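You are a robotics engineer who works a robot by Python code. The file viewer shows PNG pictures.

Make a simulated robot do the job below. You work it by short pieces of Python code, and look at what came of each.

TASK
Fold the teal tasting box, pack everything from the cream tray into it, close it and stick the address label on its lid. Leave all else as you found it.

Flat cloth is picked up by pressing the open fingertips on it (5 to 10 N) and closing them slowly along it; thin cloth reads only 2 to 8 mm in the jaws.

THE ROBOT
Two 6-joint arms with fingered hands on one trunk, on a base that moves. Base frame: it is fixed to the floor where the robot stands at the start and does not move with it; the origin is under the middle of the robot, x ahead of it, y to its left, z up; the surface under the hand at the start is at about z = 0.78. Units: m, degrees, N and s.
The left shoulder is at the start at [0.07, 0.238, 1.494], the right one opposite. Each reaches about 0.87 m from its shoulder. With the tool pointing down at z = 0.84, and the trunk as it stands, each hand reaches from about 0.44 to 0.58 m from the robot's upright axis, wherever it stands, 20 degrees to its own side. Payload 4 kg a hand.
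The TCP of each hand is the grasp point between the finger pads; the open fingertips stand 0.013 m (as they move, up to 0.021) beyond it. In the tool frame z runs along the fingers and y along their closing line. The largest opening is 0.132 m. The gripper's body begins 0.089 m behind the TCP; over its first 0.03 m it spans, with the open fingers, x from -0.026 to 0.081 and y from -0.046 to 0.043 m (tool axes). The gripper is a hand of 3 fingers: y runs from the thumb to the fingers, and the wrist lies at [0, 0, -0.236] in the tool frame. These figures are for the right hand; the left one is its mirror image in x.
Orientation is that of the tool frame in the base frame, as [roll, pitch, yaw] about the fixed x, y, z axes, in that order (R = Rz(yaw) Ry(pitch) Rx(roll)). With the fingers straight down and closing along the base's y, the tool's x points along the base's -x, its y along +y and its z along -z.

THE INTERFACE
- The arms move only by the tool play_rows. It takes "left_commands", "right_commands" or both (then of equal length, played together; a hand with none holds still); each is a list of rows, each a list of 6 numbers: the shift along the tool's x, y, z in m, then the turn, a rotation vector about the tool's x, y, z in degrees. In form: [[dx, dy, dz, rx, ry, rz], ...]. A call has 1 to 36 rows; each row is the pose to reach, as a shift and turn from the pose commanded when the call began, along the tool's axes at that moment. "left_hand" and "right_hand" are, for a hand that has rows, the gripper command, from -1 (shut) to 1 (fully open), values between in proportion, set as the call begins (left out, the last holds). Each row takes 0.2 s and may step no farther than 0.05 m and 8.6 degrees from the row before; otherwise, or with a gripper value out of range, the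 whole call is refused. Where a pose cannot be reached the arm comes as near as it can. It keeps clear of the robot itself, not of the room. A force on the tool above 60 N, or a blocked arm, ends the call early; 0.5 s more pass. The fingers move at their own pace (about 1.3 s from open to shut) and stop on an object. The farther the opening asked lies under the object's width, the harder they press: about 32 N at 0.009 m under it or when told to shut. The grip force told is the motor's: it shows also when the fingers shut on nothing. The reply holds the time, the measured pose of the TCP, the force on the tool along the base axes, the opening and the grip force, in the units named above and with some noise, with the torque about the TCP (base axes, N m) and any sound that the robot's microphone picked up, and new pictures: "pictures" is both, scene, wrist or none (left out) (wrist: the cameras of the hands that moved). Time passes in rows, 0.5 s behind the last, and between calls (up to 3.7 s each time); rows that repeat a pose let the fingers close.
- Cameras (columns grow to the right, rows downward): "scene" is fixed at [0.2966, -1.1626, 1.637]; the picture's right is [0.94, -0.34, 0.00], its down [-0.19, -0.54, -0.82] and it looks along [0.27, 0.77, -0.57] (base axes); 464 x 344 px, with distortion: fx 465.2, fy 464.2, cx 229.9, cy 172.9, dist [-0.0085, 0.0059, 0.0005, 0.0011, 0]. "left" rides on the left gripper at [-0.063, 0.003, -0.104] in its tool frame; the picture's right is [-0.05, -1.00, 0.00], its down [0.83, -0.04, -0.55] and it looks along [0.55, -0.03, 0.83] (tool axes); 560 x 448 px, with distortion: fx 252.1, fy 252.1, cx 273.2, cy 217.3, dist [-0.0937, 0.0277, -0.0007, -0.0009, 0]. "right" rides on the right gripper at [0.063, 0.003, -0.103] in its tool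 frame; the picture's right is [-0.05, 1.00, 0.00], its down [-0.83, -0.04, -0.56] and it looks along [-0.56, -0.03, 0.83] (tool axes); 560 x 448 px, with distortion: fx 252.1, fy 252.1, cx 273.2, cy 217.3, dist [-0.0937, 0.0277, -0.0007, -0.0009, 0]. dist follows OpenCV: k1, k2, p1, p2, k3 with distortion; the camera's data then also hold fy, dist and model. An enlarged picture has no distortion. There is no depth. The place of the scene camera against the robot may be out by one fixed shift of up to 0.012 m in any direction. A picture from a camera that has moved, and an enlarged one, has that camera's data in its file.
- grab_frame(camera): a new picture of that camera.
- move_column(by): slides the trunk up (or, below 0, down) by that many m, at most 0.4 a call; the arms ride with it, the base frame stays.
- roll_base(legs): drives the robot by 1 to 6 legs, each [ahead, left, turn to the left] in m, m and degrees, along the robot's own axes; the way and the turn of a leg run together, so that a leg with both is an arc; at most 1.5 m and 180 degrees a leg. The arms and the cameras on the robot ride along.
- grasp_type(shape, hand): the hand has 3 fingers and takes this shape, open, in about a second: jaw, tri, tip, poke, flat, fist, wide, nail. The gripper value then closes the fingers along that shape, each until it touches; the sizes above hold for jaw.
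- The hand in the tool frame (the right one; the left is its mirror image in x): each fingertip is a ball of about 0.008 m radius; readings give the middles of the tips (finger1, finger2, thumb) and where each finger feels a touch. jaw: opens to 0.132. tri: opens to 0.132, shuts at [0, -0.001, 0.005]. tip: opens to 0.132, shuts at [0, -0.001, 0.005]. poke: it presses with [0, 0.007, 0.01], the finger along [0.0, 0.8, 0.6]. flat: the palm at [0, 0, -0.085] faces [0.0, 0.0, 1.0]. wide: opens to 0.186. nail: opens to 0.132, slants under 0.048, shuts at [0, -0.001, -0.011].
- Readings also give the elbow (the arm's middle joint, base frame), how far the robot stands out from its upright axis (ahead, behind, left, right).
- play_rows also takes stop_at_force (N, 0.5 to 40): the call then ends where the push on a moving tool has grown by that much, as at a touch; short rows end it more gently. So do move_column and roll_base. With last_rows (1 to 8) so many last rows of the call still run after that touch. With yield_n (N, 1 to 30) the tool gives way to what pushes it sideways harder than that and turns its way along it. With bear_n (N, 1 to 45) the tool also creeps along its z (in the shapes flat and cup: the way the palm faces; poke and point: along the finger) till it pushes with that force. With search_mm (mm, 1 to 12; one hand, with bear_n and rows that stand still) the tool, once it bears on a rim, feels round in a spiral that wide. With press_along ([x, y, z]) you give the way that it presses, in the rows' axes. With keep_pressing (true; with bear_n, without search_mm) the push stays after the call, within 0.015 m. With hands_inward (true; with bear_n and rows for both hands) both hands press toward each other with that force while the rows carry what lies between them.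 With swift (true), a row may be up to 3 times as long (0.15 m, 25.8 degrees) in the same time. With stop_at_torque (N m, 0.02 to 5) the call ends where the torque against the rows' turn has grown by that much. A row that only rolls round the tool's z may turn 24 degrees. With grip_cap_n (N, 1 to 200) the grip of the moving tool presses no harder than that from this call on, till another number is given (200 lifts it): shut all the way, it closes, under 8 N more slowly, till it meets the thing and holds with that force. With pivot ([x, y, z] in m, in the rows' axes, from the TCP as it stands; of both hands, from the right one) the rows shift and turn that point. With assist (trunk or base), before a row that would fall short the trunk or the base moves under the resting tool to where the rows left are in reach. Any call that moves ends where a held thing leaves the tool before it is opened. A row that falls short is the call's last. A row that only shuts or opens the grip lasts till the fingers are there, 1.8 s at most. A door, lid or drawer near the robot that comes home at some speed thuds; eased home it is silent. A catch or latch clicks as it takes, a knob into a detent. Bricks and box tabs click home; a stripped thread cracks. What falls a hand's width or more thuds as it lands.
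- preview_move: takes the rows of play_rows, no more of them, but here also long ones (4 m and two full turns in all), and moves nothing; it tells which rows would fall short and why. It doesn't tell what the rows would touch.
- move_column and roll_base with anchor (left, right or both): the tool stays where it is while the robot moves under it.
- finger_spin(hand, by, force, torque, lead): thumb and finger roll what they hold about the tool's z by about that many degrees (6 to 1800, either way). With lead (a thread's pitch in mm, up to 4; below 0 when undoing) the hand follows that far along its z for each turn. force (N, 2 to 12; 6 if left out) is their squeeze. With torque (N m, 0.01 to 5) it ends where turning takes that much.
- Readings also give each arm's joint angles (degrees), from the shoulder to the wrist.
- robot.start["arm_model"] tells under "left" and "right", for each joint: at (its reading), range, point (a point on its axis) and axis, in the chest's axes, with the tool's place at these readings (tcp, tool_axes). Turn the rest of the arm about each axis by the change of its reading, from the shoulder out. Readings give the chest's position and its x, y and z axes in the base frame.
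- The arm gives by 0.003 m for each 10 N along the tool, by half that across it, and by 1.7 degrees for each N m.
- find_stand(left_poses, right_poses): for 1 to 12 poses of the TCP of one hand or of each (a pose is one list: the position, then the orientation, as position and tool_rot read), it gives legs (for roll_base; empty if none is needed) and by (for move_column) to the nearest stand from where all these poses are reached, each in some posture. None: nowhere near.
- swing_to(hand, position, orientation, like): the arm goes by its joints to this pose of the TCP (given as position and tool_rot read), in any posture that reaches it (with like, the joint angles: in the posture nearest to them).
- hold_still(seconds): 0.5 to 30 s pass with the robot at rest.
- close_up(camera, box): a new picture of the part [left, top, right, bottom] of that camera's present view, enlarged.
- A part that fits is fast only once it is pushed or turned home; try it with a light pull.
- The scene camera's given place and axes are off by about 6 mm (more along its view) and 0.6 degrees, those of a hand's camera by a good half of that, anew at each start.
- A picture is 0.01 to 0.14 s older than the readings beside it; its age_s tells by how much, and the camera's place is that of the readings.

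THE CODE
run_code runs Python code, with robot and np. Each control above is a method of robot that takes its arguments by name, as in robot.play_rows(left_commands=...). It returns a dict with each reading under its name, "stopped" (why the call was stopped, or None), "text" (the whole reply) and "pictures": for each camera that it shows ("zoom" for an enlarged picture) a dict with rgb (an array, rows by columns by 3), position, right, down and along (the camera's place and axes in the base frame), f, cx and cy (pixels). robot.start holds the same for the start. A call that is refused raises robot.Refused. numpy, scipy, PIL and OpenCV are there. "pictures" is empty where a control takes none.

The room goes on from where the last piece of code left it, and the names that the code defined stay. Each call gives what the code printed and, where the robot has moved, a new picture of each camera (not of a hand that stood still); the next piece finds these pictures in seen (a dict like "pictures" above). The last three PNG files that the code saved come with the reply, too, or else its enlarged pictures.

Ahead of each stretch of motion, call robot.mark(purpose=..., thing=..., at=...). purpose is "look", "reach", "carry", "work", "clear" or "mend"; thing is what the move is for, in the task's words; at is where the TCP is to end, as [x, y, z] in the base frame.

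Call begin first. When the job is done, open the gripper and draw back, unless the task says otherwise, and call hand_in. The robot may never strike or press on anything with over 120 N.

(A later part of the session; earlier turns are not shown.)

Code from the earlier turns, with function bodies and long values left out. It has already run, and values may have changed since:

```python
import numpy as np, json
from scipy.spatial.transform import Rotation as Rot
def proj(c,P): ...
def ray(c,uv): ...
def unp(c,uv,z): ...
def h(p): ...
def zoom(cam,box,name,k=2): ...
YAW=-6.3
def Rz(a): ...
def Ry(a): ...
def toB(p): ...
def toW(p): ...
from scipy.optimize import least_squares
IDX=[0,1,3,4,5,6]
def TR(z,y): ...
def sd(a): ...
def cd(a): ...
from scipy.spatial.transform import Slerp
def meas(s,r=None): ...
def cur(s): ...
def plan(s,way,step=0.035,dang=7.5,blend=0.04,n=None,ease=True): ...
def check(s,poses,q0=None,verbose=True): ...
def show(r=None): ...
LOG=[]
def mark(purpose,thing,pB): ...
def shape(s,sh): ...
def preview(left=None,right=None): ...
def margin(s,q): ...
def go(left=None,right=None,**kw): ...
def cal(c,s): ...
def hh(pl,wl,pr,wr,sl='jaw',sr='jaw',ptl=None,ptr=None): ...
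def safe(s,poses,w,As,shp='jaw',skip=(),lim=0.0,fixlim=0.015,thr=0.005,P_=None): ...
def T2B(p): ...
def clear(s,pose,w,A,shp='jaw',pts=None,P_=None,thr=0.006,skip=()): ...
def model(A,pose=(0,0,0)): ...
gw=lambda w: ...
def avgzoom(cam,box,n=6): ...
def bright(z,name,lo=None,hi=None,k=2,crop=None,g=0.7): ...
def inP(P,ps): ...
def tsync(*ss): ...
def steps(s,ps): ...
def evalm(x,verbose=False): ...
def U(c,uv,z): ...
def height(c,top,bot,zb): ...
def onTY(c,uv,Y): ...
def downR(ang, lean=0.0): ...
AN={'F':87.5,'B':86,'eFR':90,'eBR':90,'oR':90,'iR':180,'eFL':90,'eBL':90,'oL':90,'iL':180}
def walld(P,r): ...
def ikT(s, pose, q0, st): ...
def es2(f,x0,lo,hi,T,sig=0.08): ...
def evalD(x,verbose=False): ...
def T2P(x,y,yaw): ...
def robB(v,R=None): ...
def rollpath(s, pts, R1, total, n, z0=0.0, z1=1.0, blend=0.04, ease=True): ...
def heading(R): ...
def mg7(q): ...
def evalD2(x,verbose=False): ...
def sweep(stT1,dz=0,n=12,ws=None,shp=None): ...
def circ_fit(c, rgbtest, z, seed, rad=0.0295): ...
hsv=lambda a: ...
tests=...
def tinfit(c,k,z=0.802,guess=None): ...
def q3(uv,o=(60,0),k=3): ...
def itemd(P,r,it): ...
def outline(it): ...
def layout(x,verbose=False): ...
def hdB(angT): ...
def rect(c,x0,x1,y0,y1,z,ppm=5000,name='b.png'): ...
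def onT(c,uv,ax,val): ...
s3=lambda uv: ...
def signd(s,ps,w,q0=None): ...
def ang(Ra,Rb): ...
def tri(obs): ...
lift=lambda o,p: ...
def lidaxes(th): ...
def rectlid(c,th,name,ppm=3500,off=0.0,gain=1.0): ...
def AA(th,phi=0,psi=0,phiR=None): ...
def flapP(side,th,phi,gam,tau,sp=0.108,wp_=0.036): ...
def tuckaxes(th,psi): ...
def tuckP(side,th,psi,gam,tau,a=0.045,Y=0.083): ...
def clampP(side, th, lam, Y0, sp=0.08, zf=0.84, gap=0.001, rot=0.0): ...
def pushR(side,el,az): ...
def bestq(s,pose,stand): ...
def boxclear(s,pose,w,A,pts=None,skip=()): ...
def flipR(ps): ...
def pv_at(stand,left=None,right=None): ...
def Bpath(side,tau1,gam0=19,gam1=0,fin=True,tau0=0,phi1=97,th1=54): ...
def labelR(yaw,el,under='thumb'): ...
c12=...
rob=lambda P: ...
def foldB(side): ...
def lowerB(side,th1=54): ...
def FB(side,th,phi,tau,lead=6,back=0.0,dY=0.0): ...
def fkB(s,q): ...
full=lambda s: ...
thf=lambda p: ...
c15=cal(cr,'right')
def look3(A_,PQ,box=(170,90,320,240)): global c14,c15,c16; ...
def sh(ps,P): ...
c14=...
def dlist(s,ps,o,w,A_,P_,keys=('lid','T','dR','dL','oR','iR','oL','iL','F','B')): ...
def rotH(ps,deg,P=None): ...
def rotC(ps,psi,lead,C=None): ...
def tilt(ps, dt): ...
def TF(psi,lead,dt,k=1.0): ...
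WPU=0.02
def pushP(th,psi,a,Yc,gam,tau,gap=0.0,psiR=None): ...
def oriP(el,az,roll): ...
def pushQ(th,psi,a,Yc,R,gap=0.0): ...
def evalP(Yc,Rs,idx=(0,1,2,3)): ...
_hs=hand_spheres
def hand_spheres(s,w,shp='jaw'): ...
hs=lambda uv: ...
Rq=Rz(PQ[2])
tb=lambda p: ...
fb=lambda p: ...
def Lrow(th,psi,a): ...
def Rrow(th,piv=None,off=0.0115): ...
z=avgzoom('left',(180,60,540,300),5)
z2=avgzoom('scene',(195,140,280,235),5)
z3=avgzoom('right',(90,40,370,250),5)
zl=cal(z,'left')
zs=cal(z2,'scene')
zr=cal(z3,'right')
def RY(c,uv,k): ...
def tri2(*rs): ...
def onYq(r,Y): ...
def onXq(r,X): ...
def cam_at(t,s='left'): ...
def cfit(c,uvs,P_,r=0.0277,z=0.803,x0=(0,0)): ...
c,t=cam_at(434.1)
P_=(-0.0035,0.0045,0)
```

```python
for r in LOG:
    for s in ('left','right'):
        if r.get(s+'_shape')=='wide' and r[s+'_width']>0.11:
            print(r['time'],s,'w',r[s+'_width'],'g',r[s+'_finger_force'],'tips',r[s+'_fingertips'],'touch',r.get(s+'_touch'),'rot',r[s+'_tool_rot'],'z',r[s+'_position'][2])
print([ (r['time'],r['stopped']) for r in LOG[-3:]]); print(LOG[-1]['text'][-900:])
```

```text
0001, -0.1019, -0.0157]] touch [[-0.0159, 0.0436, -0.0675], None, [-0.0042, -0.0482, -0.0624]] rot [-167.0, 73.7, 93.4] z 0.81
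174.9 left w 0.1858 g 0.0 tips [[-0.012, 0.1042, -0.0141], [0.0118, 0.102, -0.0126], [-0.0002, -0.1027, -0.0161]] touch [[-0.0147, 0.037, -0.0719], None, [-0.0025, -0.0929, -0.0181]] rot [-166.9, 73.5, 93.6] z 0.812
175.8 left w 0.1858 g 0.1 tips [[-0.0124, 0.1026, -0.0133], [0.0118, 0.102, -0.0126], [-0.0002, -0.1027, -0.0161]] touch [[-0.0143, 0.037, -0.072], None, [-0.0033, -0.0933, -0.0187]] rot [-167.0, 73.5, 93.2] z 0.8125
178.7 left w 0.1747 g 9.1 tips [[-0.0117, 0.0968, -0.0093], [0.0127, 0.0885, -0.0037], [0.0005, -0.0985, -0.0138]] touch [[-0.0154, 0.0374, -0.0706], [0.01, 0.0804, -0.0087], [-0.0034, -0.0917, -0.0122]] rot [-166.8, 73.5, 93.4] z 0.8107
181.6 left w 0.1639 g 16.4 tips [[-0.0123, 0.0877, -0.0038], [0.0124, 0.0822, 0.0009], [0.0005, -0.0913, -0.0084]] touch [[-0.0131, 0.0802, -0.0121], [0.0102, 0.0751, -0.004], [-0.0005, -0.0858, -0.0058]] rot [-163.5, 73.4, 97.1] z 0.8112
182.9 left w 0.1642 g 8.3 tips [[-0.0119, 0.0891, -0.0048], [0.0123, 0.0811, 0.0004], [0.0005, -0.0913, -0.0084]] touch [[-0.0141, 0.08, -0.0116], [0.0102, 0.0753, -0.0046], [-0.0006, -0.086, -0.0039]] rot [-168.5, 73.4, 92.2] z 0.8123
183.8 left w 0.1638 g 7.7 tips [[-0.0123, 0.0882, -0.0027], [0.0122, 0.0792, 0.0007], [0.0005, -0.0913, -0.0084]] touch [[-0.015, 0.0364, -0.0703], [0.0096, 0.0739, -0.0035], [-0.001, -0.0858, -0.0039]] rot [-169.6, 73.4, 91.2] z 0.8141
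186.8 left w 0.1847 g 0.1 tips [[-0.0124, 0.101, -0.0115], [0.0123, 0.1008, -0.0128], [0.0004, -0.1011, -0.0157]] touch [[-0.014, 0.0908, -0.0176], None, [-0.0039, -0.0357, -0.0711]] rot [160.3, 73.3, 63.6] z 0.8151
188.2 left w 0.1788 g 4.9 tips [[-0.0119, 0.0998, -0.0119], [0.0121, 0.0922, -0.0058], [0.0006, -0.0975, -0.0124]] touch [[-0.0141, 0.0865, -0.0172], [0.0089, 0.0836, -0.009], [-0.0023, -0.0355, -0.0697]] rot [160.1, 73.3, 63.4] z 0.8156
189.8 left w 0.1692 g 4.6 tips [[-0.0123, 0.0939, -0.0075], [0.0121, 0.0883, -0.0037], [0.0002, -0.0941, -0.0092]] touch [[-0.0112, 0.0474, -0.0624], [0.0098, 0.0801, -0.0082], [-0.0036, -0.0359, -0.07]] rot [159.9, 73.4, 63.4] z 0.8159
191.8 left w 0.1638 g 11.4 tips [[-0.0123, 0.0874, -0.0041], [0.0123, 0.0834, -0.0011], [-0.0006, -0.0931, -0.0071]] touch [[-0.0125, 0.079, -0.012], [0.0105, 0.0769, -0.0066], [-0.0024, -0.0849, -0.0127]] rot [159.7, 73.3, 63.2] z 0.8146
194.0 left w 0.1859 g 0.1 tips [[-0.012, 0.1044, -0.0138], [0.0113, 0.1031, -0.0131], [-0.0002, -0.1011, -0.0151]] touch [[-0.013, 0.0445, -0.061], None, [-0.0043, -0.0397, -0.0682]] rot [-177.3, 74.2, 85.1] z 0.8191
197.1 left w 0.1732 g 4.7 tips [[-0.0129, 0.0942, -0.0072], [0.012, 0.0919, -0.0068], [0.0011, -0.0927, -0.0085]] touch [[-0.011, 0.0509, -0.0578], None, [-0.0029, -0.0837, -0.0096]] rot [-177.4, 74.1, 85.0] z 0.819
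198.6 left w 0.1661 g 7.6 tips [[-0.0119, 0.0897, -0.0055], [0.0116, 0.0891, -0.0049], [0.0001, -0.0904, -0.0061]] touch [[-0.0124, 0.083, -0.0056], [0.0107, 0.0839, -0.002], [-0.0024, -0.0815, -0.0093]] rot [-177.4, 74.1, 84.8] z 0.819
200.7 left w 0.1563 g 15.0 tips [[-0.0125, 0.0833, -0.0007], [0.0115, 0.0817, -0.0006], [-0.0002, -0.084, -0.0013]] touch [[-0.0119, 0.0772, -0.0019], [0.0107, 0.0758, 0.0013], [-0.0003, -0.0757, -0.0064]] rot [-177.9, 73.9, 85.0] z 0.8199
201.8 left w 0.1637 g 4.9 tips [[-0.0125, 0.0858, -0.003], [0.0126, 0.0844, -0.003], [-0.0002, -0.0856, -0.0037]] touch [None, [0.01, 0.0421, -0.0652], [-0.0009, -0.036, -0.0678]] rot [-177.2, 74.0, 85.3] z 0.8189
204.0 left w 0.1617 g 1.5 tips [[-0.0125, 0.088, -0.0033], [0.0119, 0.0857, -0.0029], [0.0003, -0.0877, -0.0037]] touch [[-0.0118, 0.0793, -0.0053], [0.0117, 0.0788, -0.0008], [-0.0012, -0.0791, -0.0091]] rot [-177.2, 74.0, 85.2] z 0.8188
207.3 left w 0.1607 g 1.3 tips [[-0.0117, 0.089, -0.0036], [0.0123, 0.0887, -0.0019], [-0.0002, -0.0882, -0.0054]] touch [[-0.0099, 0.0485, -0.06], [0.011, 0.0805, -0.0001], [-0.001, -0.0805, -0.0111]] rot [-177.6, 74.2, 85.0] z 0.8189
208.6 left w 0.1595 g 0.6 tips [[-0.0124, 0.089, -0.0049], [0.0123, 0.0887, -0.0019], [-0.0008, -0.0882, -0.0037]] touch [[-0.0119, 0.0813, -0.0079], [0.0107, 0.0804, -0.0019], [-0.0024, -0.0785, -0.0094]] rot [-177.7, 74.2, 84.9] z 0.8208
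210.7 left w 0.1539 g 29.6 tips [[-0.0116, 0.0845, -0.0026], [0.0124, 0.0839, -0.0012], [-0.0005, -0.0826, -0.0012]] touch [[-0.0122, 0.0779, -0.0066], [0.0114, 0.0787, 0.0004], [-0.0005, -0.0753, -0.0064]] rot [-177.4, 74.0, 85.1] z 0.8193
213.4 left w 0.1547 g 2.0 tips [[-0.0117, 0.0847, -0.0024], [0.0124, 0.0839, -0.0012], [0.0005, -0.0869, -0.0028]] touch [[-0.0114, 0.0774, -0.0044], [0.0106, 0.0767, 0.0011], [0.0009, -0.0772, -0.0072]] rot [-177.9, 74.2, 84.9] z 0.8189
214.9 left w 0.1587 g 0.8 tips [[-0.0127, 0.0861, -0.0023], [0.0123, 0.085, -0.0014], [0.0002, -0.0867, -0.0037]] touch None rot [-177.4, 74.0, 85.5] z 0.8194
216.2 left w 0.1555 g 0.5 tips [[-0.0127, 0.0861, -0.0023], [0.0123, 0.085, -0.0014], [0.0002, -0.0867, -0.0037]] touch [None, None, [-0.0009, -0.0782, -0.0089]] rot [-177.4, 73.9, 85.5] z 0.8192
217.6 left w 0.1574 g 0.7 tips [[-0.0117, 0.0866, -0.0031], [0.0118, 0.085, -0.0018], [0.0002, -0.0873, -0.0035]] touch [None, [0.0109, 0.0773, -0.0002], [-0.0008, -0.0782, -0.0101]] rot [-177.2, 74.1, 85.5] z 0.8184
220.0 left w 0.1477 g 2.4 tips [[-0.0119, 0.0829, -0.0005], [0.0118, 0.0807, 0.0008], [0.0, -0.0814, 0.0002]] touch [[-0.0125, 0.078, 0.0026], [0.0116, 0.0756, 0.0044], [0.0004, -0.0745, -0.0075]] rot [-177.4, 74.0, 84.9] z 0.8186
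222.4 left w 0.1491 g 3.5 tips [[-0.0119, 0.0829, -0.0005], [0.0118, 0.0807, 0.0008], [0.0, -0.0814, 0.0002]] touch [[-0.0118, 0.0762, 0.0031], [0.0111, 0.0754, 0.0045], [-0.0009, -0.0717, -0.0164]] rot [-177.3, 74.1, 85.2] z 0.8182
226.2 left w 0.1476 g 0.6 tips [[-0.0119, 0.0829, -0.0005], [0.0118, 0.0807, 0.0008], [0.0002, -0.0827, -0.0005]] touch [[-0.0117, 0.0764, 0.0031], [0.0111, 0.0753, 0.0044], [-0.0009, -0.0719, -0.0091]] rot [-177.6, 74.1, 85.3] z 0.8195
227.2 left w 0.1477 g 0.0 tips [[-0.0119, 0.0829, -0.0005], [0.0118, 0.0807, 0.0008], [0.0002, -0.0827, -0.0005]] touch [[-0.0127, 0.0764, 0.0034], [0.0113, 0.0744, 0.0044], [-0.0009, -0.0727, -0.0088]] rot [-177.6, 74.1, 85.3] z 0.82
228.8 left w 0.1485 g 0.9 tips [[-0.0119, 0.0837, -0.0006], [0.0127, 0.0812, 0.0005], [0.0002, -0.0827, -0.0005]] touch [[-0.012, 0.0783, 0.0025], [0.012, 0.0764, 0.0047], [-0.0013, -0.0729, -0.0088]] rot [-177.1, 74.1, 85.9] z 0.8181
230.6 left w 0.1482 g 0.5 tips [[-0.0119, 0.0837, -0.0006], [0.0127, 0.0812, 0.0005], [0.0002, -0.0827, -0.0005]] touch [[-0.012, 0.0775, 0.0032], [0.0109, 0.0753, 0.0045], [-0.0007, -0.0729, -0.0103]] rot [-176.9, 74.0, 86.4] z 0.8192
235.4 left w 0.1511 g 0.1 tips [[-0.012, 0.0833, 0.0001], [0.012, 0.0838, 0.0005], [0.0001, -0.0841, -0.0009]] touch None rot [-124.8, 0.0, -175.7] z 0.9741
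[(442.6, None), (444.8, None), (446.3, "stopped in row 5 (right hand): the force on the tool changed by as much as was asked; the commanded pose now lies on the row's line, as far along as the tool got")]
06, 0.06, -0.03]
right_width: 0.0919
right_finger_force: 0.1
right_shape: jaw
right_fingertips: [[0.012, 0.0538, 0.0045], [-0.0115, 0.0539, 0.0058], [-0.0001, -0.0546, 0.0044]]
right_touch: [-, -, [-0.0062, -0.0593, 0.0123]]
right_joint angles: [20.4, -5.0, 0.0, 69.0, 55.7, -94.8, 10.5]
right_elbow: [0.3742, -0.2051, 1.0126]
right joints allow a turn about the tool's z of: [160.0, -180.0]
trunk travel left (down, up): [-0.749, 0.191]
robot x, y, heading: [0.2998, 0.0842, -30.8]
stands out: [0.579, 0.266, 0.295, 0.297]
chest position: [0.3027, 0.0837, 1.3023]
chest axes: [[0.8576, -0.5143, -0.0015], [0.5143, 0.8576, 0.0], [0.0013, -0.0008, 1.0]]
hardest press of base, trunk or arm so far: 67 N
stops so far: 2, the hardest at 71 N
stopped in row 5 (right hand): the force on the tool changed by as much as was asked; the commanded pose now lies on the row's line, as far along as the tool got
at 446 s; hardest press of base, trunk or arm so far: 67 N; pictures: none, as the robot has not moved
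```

```python
PQ=(-0.0045,0.0045,-1.0); Rq=Rz(PQ[2]); oq=np.array([PQ[0],PQ[1],0])
_hs2=hand_spheres
def hand_spheres(s,w,shp='jaw'):
    if w<=0.133: return _hs2(s,w,shp)
    n0,P0,r0=_hs(s,0.132,shp); keep=[i for i,x in enumerate(n0) if x in('palm','body','ft','cam','abox')]; u=(w-0.132)/0.054
    ch=[np.array(a)*(1-u)+np.array(b)*u for a,b in (((0.0745,0.005),(0.102,-0.014)),((0.068,-0.017),(0.089,-0.032)),((0.058,-0.049),(0.064,-0.054)),((0.026,-0.092),(0.026,-0.092)))]; rad=[0.0085,0.010,0.012,0.013]; S=[]
    for nm,x,sg in (('fc',0.012,1),('fa',-0.012,1),('th',0,-1)):
        for i in range(3):
            for t in np.arange(0,1,1/(2 if i==0 else 4)):
                p=ch[i]*(1-t)+ch[i+1]*t; S.append((nm+('tip' if i==0 and t==0 else str(i)),x,sg*p[0],p[1],rad[i]*(1-t)+rad[i+1]*t-0.001*(t>0)))
    return [a[0] for a in S]+[n0[i] for i in keep],np.vstack([np.array([a[1:4] for a in S]),P0[keep]]),np.r_[[a[4] for a in S],r0[keep]]
tsync(); r0=cur('right'); ACL=AA(84.8,89,88)
RW=TR([0,-cd(15),-sd(15)],[-1,0,0]); GW=inP(PQ,(np.array([-0.0005,0.109,0.828]),RW))
Sx=Slerp([0,1],Rot.from_matrix([r0[1],GW[1]]))
w1=(np.array([-0.012,0.045,0.885]),Sx(0.35).as_matrix()); w2=(GW[0]+[0,0.012,0.042],Sx(0.8).as_matrix())
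RP=plan('right',[w1,w2,GW],step=0.03,blend=0.025); o=check('right',RP); print(dlist('right',[r0]+RP,[o[0]]+o,0.186,ACL,PQ,keys=('lid','T','oL','iL','F','B')))
print([clear('right',p,0.186,None,'jaw',a[1],thr=0.07) for p,a in list(zip(RP,o))[-1:]], hh(cur('left'),WPU,RP[-1],0.186))
PIV=fb(np.array([-0.079,0,0.780]))
def tiltP(ps,al): Q=Rq@Ry(-al)@Rq.T; return PIV+Q@(ps[0]-PIV),Q@ps[1]
TL=[tiltP(GW,a) for a in (0,12,24,36,48)]; o2=check('right',TL,q0=o[-1][0]); print([a[0][IDX].round().tolist() for a in o2]); print([clear('right',p,0.16,None,'jaw',a[1],thr=0.06) for p,a in zip(TL,o2)]); print(signd('right',TL,0.16,o[-1][0]))
```

```text
right rows 8 min margin 6.9 err 0.0000 jump 7 end q [ 11.  12.  63.  86. -91. -16.]
['thtip-lid 13', 'fa2-lid 14', 'fa2-lid 12', 'fa1-lid 14', 'fa1-B 9', 'fa1-oL 10', 'fatip-oL 20', 'fc0-oL 13', 'fc1-oL 11']
[{'fctip-table': 54.7, 'fc0-table': 57.3, 'fc1-table': 57.9, 'fc2-table': 61.6, 'fatip-table': 31.5, 'fa0-table': 34.1, 'fa1-table': 34.7, 'fa2-table': 38.4, 'thtip-table': 43.1, 'th0-table': 45.7, 'th1-table': 46.3, 'th2-table': 50.0, 'palm-table': 49.2, 'body-table': 45.6, 'ft-table': 55.1, 'abox-table': 29.6, 'wrist-table': 45.4}] ('fctip', 'thtip', np.float64(153.0))
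right rows 5 min margin 11.9 err 0.0000 jump 22 end q [  40.    9.   22.   79. -103.   18.]
[[11.0, 12.0, 63.0, 86.0, -91.0, -16.0], [15.0, 12.0, 60.0, 85.0, -94.0, -3.0], [21.0, 11.0, 54.0, 84.0, -98.0, 8.0], [28.0, 10.0, 44.0, 83.0, -101.0, 16.0], [40.0, 9.0, 22.0, 79.0, -103.0, 18.0]]
[{'fctip-table': 52.3, 'fc0-table': 55.2, 'fc1-table': 56.0, 'fatip-table': 29.2, 'fa0-table': 32.0, 'fa1-table': 32.8, 'fa2-table': 37.8, 'thtip-table': 40.8, 'th0-table': 43.6, 'th1-table': 44.4, 'th2-table': 49.4, 'palm-table': 49.2, 'body-table': 45.6, 'ft-table': 55.1, 'abox-table': 29.6, 'wrist-table': 45.4}, {'fctip-table': 48.9, 'fc0-table': 52.7, 'fc1-table': 54.5, 'fatip-table': 26.2, 'fa0-table': 30.0, 'fa1-table': 31.8, 'fa2-table': 40.3, 'palm-table': 59.7, 'abox-table': 45.0, 'wrist-table': 59.3}, {'fctip-table': 42.9, 'fc0-table': 47.5, 'fc1-table': 50.1, 'fatip-table': 21.7, 'fa0-table': 26.3, 'fa1-table': 29.0, 'fa2-table': 40.5, 'abox-table': 57.8}, {'fctip-table': 34.7, 'fc0-table': 39.9, 'fc1-table': 43.2, 'fc2-table': 57.2, 'fatip-table': 15.9, 'fa0-table': 21.2, 'fa1-table': 24.4, 'fa2-table': 38.5}, {'fctip-table': 24.6, 'fc0-table': 30.2, 'fc1-table': 33.9, 'fc2-table': 49.7, 'fatip-table': 9.1, 'fa0-table': 14.7, 'fa1-table': 18.4, 'fa2-table': 34.2, 'wrist-tools': 57.0}]
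[(270, 'fctip'), (262, 'fctip'), (254, 'fctip'), (244, 'fctip'), (235, 'fctip')]
at 446 s; hardest press of base, trunk or arm so far: 67 N; pictures: scene
```

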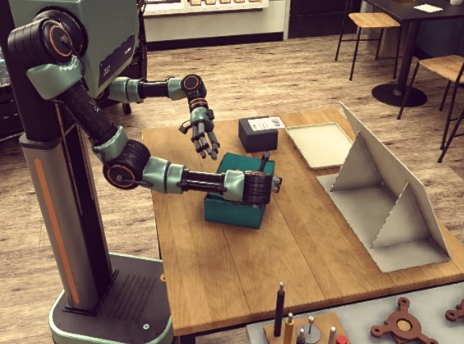

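```python
import inspect
show()
from PIL import Image
a=robot.grab_frame(camera='left')['pictures']['left']['rgb']; b=robot.grab_frame(camera='right')['pictures']['right']['rgb']
Image.fromarray(np.uint8(a)).resize((1120,896)).save('a.png'); Image.fromarray(np.uint8(b)).resize((1120,896)).save('b.png')
c=robot.close_up(camera='scene',box=[150,70,350,250])['pictures']['zoom']['rgb']; Image.fromarray(np.uint8(c)).resize((c.shape[1]*2,c.shape[0]*2)).save('c.png')
```

```text
t 446.3 stopped: stopped in row 5 (right hand): the force on the tool changed by as much as was asked; the commanded pose now lies on the row's line, as far along as the tool got
  left B [ 0.0973 -0.0455  0.899 ] z [-0.385  0.774 -0.502] y [0.43  0.632 0.645] F [-0.6  0.4 -0.5] T [ 0.01 -0.02 -0.01] w 0.0189 g 0.0 dev [-0.0018 -0.0006  0.0005]
  right B [-0.0483 -0.0013  0.8638] z [ 0.115 -0.863 -0.491] y [-0.978 -0.01  -0.211] F [-0.1  0.3  2.1] T [-0.02 -0.08 -0.03] w 0.0919 g 0.1 dev [-0.0001 -0.0003 -0.0004]
   | right_touch: [-, -, [-0.0062, -0.0593, 0.0123]]
   | right joints allow a turn about the tool's z of: [160.0, -180.0]
   | hardest press of base, trunk or arm so far: 67 N
   | stops so far: 2, the hardest at 71 N
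   | stopped in row 5 (right hand): the force on the tool changed by as much as was asked; the commanded pose now lies on the row's line, as far along as the tool got
at 446 s; hardest press of base, trunk or arm so far: 67 N; pictures: a.png, b.png, c.png
```

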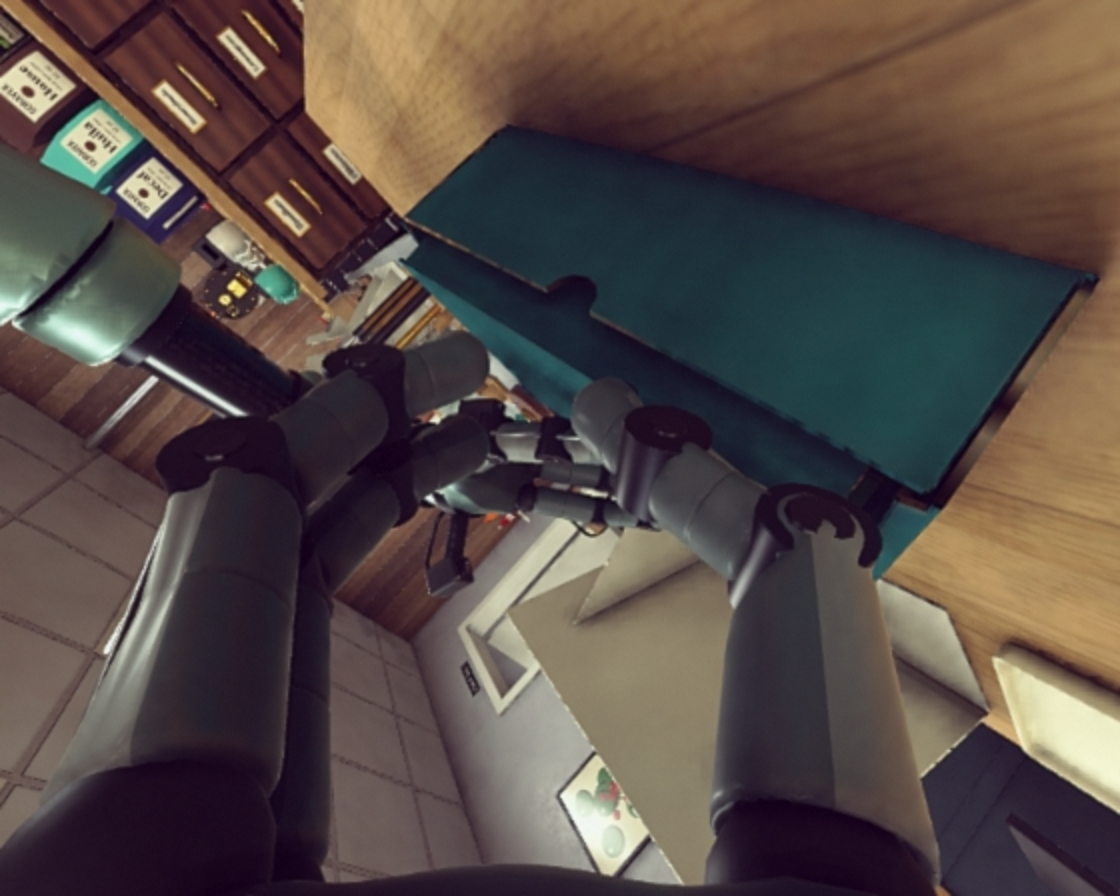

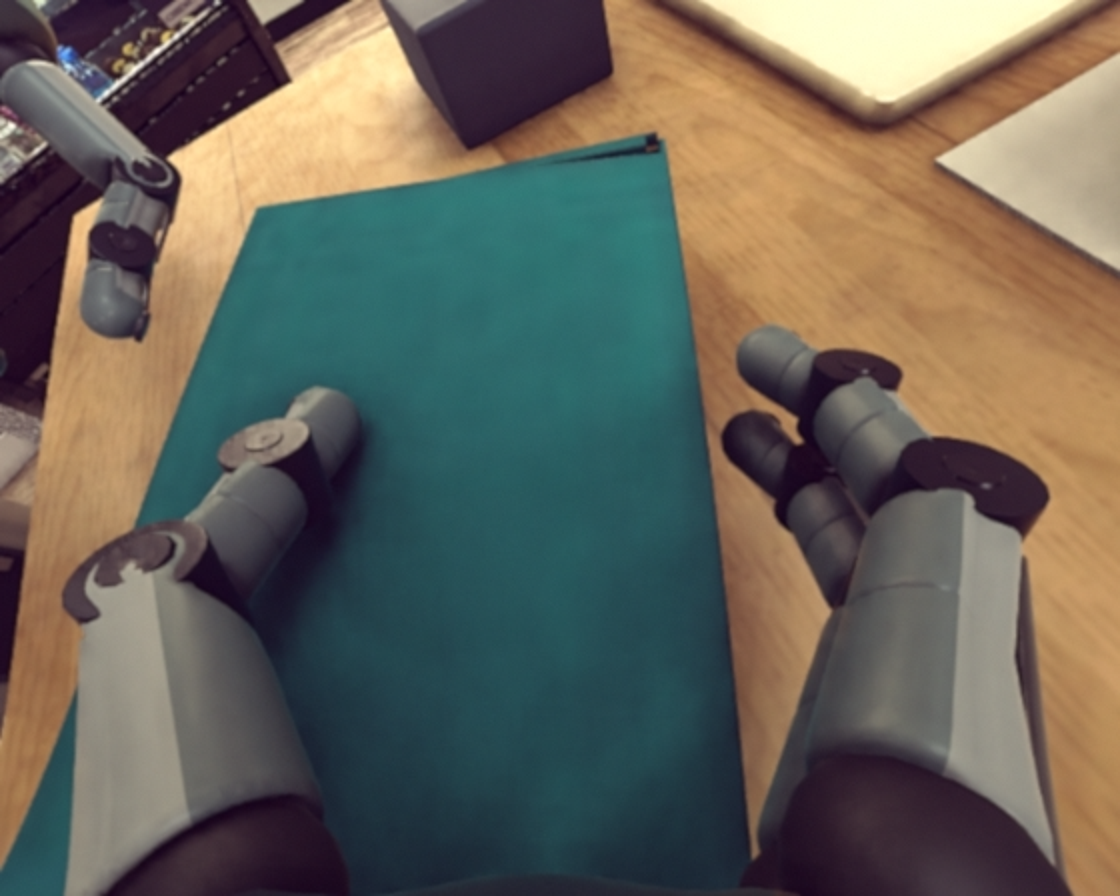

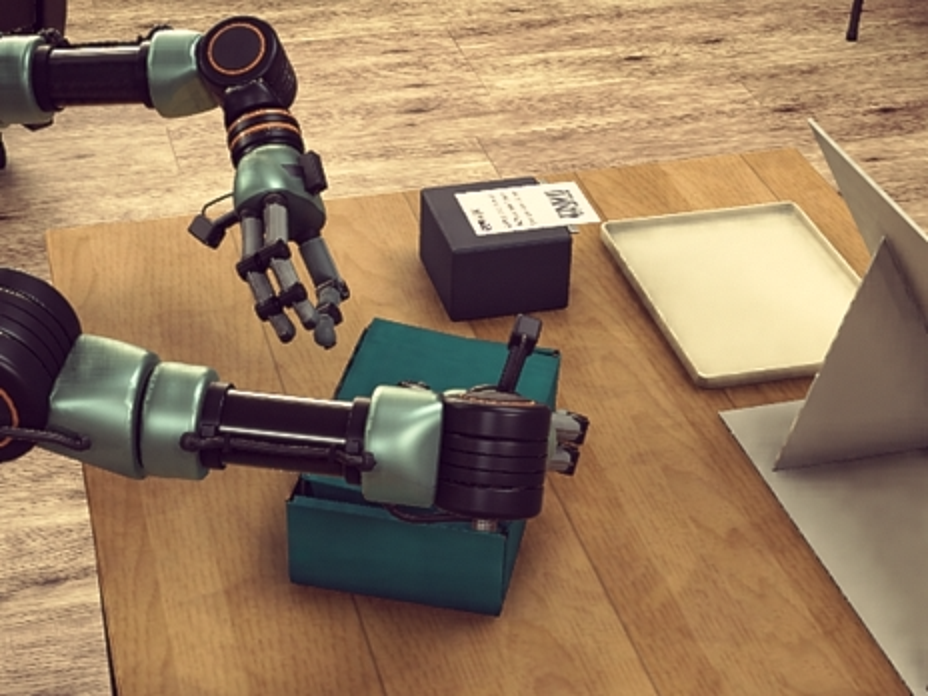

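```python
mark('mend','teal tasting box',GW[0])
r=shape('right','wide'); show(r); print(r['right_fingertips'])
tsync('right')
print(cur('right')[0])
A84=AA(84.8,90,90)
try:
    print(safe('right',RP,0.186,A84,P_=PQ))
except Exception as e: print('err',e)
print(preview(None,RP)['text'])
```

```text
t 447.2 stopped: None
  left B [ 0.0975 -0.0456  0.8992] z [-0.385  0.774 -0.502] y [0.43  0.632 0.645] F [ 0.6 -0.3 -0.4] T [0.01 0.03 0.03] w 0.0189 g 0.1 dev [-0.0016 -0.0006  0.0007]
  right B [-0.0473 -0.0008  0.8637] z [ 0.106 -0.866 -0.489] y [-0.98  -0.007 -0.2  ] F [ 0.3  0.2 -0.2] T [-0.02  0.02  0.02] w 0.1854 g 0.0 dev [ 0.0009  0.0002 -0.0005]
   | hardest press of base, trunk or arm so far: 67 N
   | stops so far: 2, the hardest at 71 N
[[0.0121, 0.1007, -0.0124], [-0.0117, 0.1007, -0.0118], [0.0001, -0.1009, -0.0135]]
[-0.04845156 -0.00119446  0.8640445 ]
right rows 8 min margin 7.0 err 0.0000 jump 7 end q [ 11.  12.  63.  86. -91. -16.]
True
every row is in reach
right fingertips at the last pose, as now bent (base frame): [[0.715, -0.302, 0.843], [0.712, -0.308, 0.819], [0.541, -0.201, 0.831]]
at 447 s; hardest press of base, trunk or arm so far: 67 N; pictures: scene, right
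```

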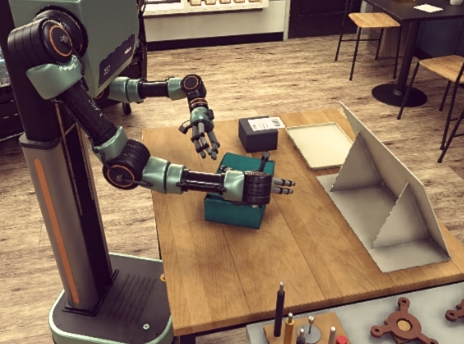

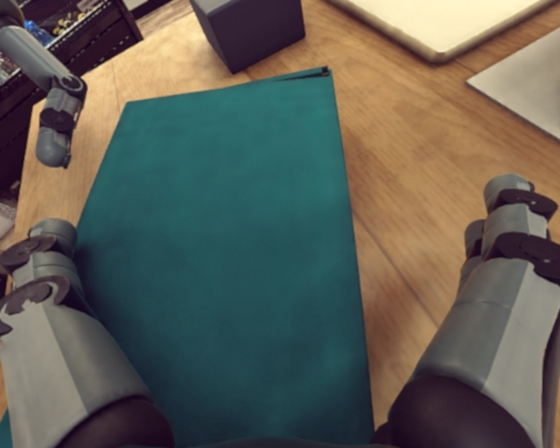

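```python
r=go(None,RP)
look3(A84,PQ)
```

```text
t 449.3 stopped: None
  left B [ 0.0974 -0.0451  0.8991] z [-0.385  0.774 -0.502] y [0.43  0.632 0.645] F [0.2 0.1 0.3] T [ 0.   -0.04  0.06] w 0.0189 g 0.2 dev [-0.0017 -0.0002  0.0006]
  right B [-0.0044  0.1149  0.8277] z [-0.014 -0.966 -0.259] y [-1.     0.014  0.   ] F [-0.5  1.  -0.4] T [0.02 0.02 0.01] w 0.1858 g 0.1 dev [-0.0013  0.0014 -0.0003]
   | right joints allow a turn about the tool's z of: [180.0, -150.0]
   | hardest press of base, trunk or arm so far: 67 N
   | stops so far: 2, the hardest at 71 N
at 449 s; hardest press of base, trunk or arm so far: 67 N; pictures: scene, right, a.png, b.png, c.png
```

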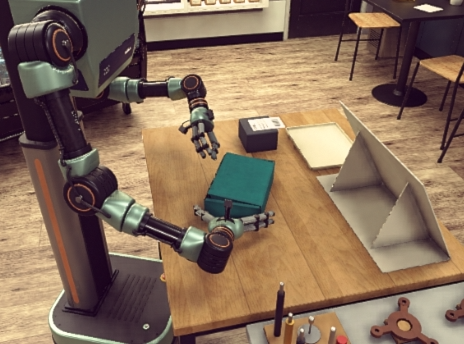

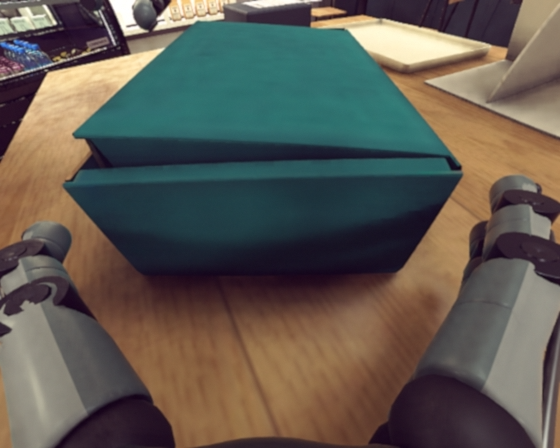

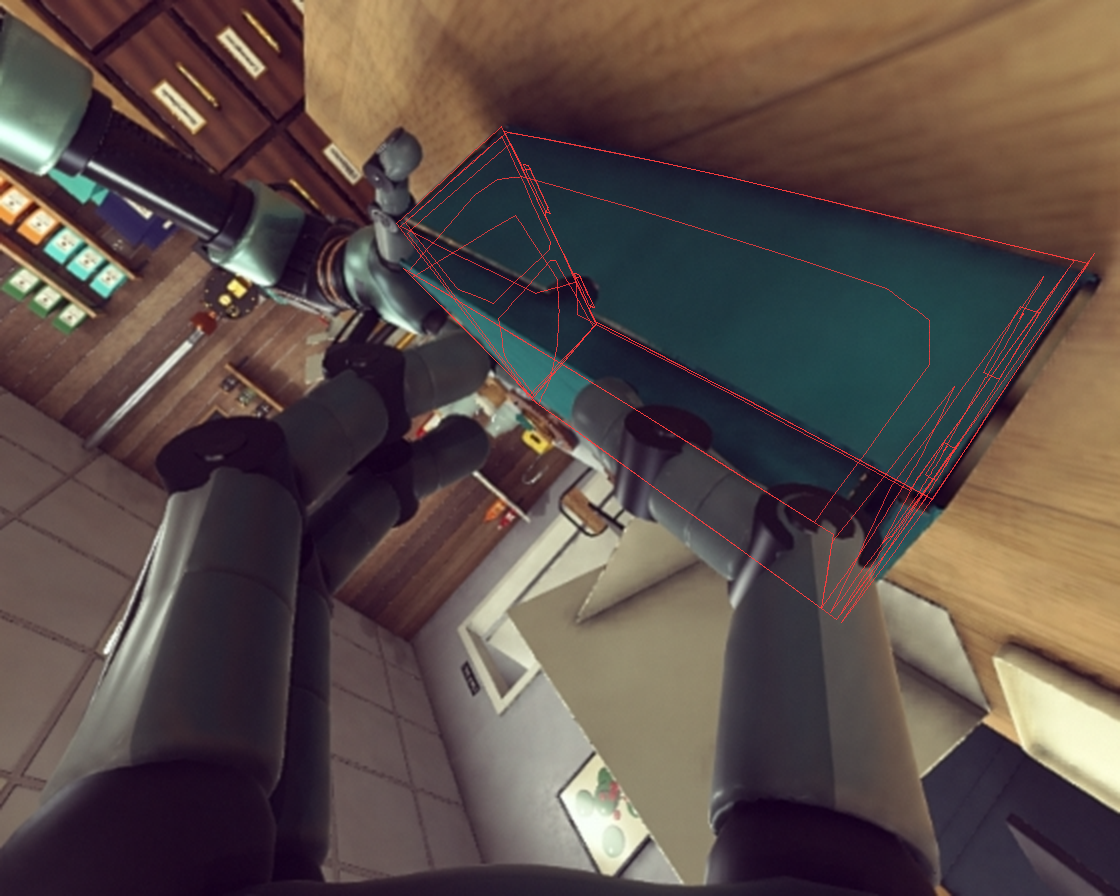

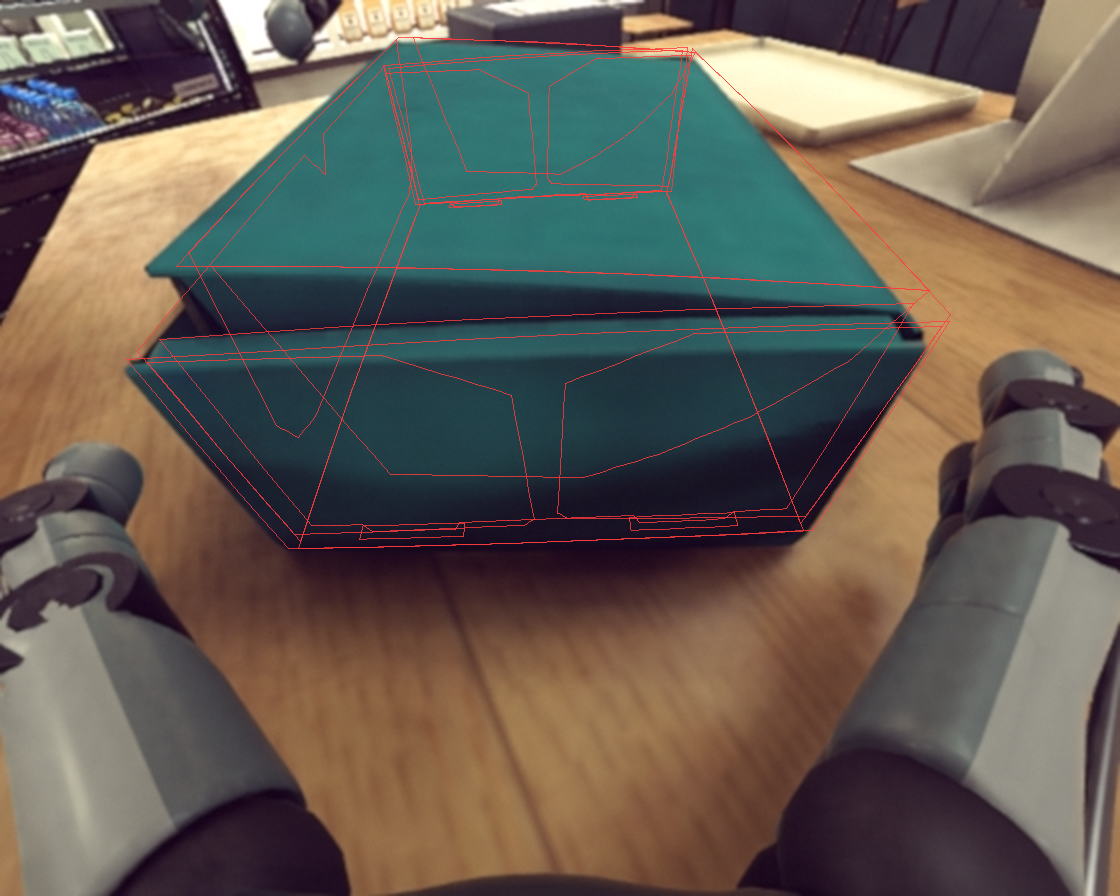

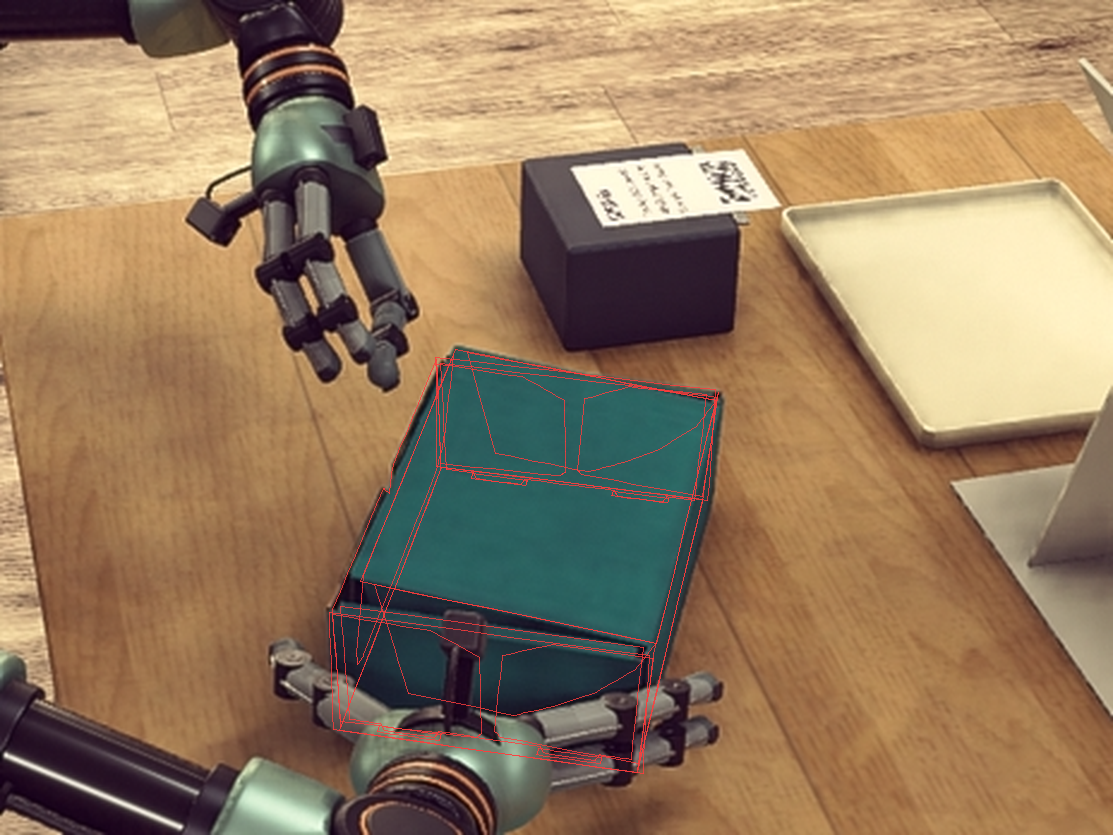

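```python
M=model(A84,(0,0,0))
for k,v in M.items(): print(k,np.round(v.min(0),4),np.round(v.max(0),4))
print(AN)
z=zoom('right',[40,100,200,230],'a.png',2); z=zoom('right',[380,110,540,240],'b.png',2)
```

```text
base [-0.076  -0.1185  0.7828] [0.076  0.1185 0.7828]
F [ 0.076  -0.116   0.7828] [0.078  0.116  0.8578]
B [-0.0808 -0.116   0.7828] [-0.076   0.116   0.8576]
lid [-0.0808 -0.108   0.8576] [0.0656 0.108  0.871 ]
T [ 0.0656 -0.103   0.8042] [0.0716 0.103  0.871 ]
eFL [0.0032 0.116  0.7868] [0.0779 0.116  0.8548]
eBL [-0.0806  0.116   0.7868] [-0.0036  0.116   0.8548]
oL [-0.079   0.1185  0.7828] [0.079  0.1185 0.8578]
iL [-0.075   0.1125  0.7818] [0.075  0.1125 0.8578]
dL [-0.0808  0.108   0.7997] [0.0586 0.108  0.8703]
slotL0 [0.025  0.111  0.7828] [0.057  0.1157 0.7828]
slotL1 [-0.057   0.111   0.7828] [-0.025   0.1157  0.7828]
eFR [ 0.0032 -0.116   0.7868] [ 0.0779 -0.116   0.8548]
eBR [-0.0806 -0.116   0.7868] [-0.0036 -0.116   0.8548]
oR [-0.079  -0.1185  0.7828] [ 0.079  -0.1185  0.8578]
iR [-0.075  -0.1125  0.7818] [ 0.075  -0.1125  0.8578]
dR [-0.0808 -0.108   0.7997] [ 0.0586 -0.108   0.8703]
slotR0 [ 0.025  -0.1157  0.7828] [ 0.057  -0.111   0.7828]
slotR1 [-0.057  -0.1157  0.7828] [-0.025  -0.111   0.7828]
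{'F': 88.5, 'B': 86.3, 'eFR': 90, 'eBR': 90, 'oR': 90, 'iR': 180, 'eFL': 90, 'eBL': 90, 'oL': 90, 'iL': 180}
at 449 s; hardest press of base, trunk or arm so far: 67 N; pictures: a.png, b.png
```

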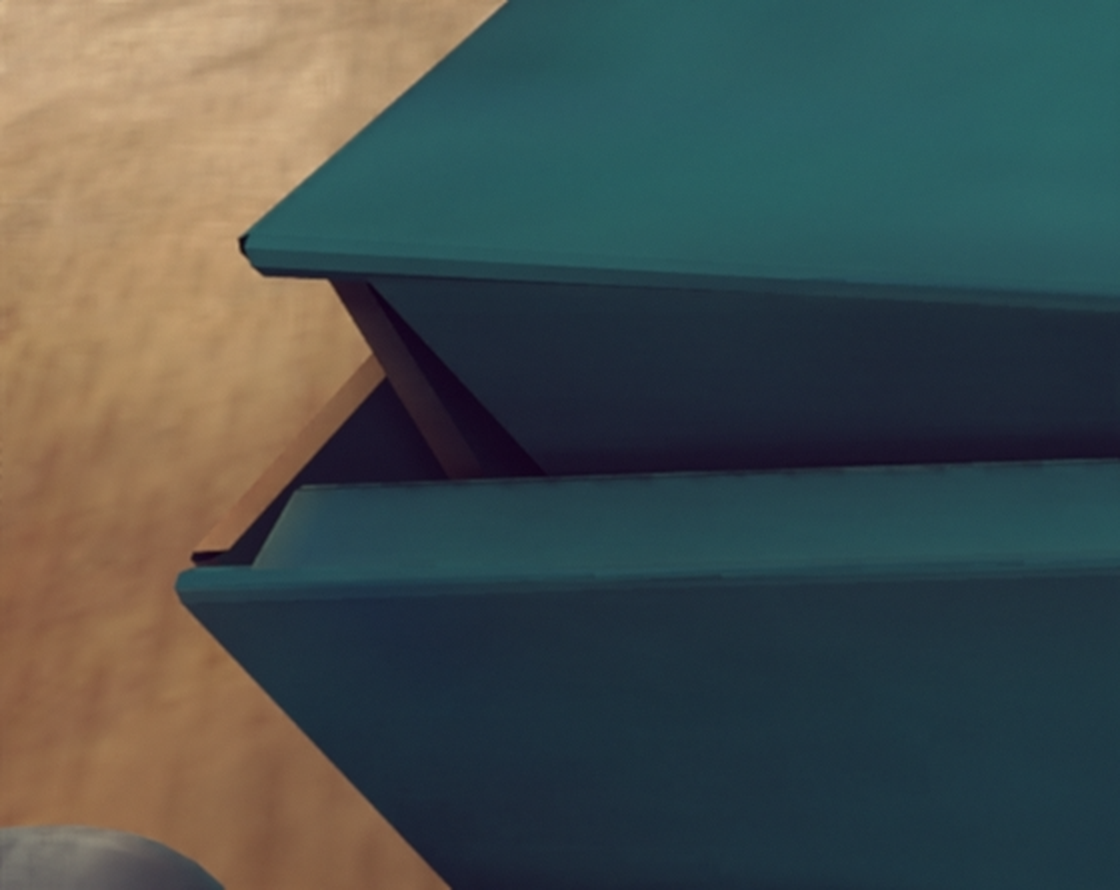

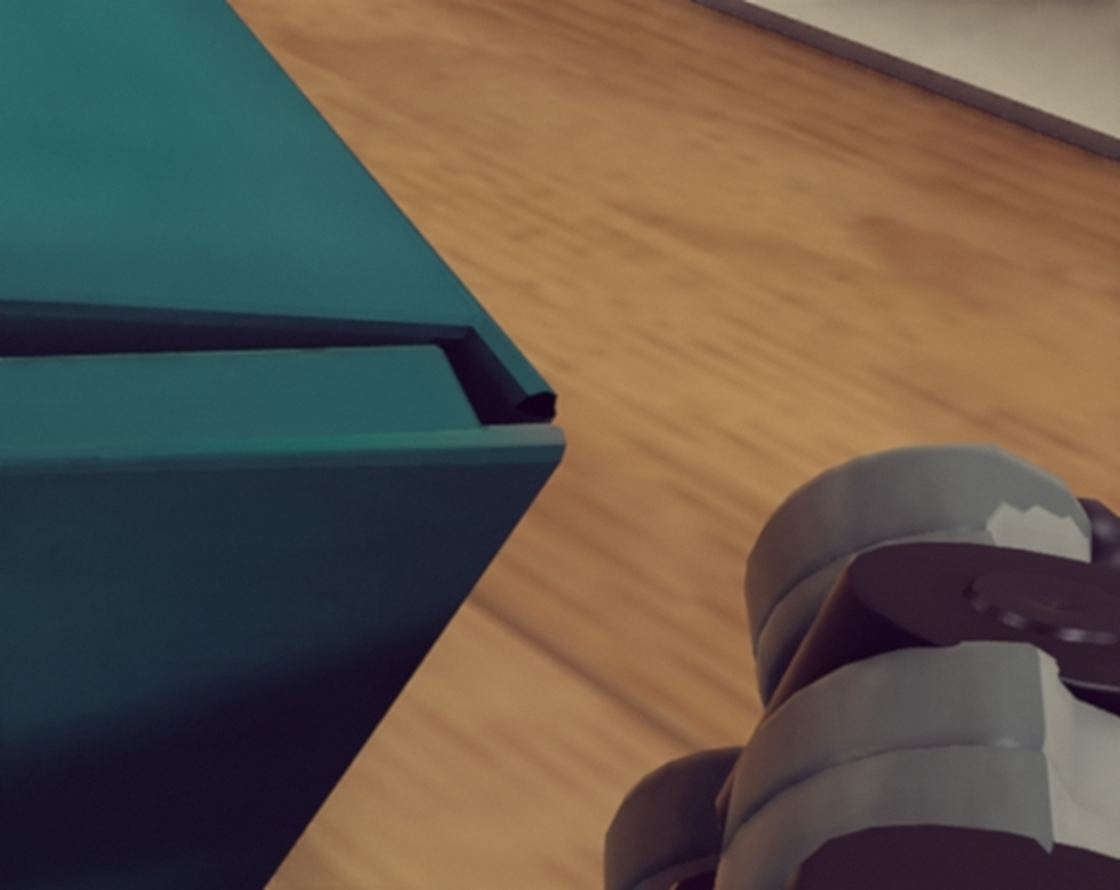

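```python
from scipy.optimize import least_squares
obs=[(c15,(40+178/7,100+585/6.85),(0.079,0.1195,0.858)),(c15,(380+564/7,110+440/6.85),(-0.079,0.1195,0.858)),
     (c15,(285/2,548/2),(0.079,0.1195,0.7815)),(c15,(800/2,541/2),(-0.079,0.1195,0.7815)),
     (c14,(507/2,126/2),(0.078,0.1185,0.7815)),(c14,(1096/2,276/2),(0.078,-0.1185,0.7815))]
def res(x,ob):
    return np.concatenate([proj(c,toW(Rz(x[2])@np.array(P)+[x[0],x[1],x[3]]))[0]-uv for c,uv,P in ob])
for ob in (obs[:4],obs):
    s_=least_squares(res,[0,0,0,0],args=(ob,),x_scale=[.001,.001,1,.001]); print(s_.x.round(4),s_.fun.round(1))
# lid front corner
for nm,uv in (('lidfront',(40+243/7,100+243/6.85)),('hinge',(380+545/7,110+400/6.85))):
    o=toB(c15['position']); d=Rz(YAW).T@ray(c15,uv)[0]
    Yv=(0.108 if nm=='lidfront' else 0.116)+s_.x[1]
    print(nm,(o+d*(Yv-o[1])/d[1]).round(4))
```

```text
[-0.0039  0.003  -2.4165 -0.0047] [-0.  -0.6  0.6 -1.4  1.6  1.3 -2.3  1.9]
[-0.0063  0.0043 -3.5717 -0.0033] [-1.5 -3.9  6.1  0.3  1.  -0.4 -0.1  4.8  1.5 -4.9  4.5 -3. ]
lidfront [0.0678 0.1123 0.8709]
hinge [-0.0805  0.1203  0.851 ]
at 449 s; hardest press of base, trunk or arm so far: 67 N; pictures: none, as the robot has not moved
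```

```python
print(oq,Rq.round(3)); 
PQ=(-0.004,0.003,-2.4); Rq=Rz(PQ[2]); oq=np.array([PQ[0],PQ[1],0.0])
PIV=Rq@np.array([-0.079,0,0.78])+oq
Rg=Rz(-1.4)@GW[1]
GW2=(Rq@np.array([0.0,0.1035,0.828])+oq,Rg)
print(GW2[0],Rg.round(3))
tsync('right'); print(cur('right')[0])
TP=[tiltP(GW2,a) for a in (3,9,16,23,30,37,43,46)]
o=check('right',[GW2]+TP)
for a,ps_,(q,pts) in zip((0,3,9,16,23,30,37,43,46),[GW2]+TP,o):
    print(a,ps_[0].round(3),round(margin('right',q),1),clear('right',ps_,0.16,None,'jaw',pts,None,0.02))
```

```text
[-0.0045  0.0045  0.    ] [[ 1.     0.017  0.   ]
 [-0.017  1.    -0.   ]
 [-0.     0.     1.   ]]
[0.00033413 0.10640921 0.828     ] [[-0.011 -0.999 -0.04 ]
 [-0.259  0.042 -0.965]
 [ 0.966  0.    -0.259]]
[-0.00268909  0.1137293   0.82756039]
right rows 9 min margin 13.2 err 0.0000 jump 7 end q [  33.    9.   36.   82. -102.   23.]
0 [0.    0.106 0.828] 20.6 {}
3 [-0.002  0.107  0.832] 20.6 {}
9 [-0.008  0.107  0.84 ] 20.5 {}
16 [-0.016  0.107  0.848] 20.2 {}
23 [-0.025  0.107  0.855] 19.0 {}
30 [-0.034  0.108  0.861] 17.0 {'fatip-table': 19.2}
37 [-0.044  0.108  0.866] 15.2 {'fatip-table': 15.7}
43 [-0.054  0.109  0.869] 13.8 {'fatip-table': 12.4, 'fa0-table': 17.9}
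46 [-0.058  0.109  0.87 ] 13.2 {'fatip-table': 10.6, 'fa0-table': 16.2, 'fa1-table': 19.8}
at 449 s; hardest press of base, trunk or arm so far: 67 N; pictures: scene
```

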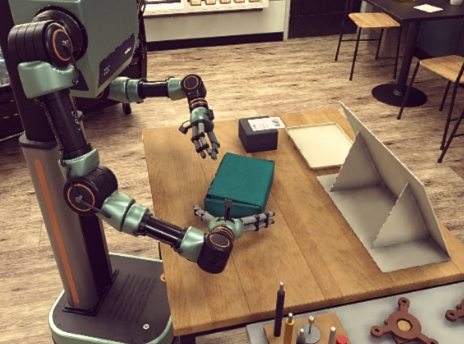

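```python
mark('mend','teal tasting box',GW2[0])
r=go(None,[((cur('right')[0]+GW2[0])/2,GW2[1]),GW2,GW2,GW2,GW2,GW2],right_hand=gw(0.135),grip_cap_n=20)
print(r['right_fingertips'])
```

```text
t 450.8 stopped: None
  left B [ 0.0976 -0.045   0.8991] z [-0.383  0.775 -0.503] y [0.43  0.631 0.646] F [-0.2  0.3  0.1] T [ 0.03  0.01 -0.01] w 0.0189 g 0.1 dev [-0.0015 -0.0001  0.0006]
  right B [-0.0004  0.1077  0.8273] z [-0.04  -0.965 -0.259] y [-0.999  0.042 -0.001] F [0.8 1.8 0.8] T [-0.01  0.02  0.05] w 0.157 g 19.7 dev [-0.0007  0.0013 -0.0007]
   | left_mean force: [0.02, 0.13, 0.02]
   | right_mean force: [-0.48, -0.67, 0.72]
   | right_touch: [[0.0121, 0.0774, -0.0133], [-0.0113, 0.0764, -0.0078], [-0.0003, -0.0785, -0.0105]]
   | right joints allow a turn about the tool's z of: [180.0, -150.0]
   | hardest press of base, trunk or arm so far: 67 N
   | stops so far: 2, the hardest at 71 N
[[0.0117, 0.0853, -0.0019], [-0.012, 0.0841, -0.0005], [0.0003, -0.0861, -0.003]]
at 451 s; hardest press of base, trunk or arm so far: 67 N; pictures: scene, right
```

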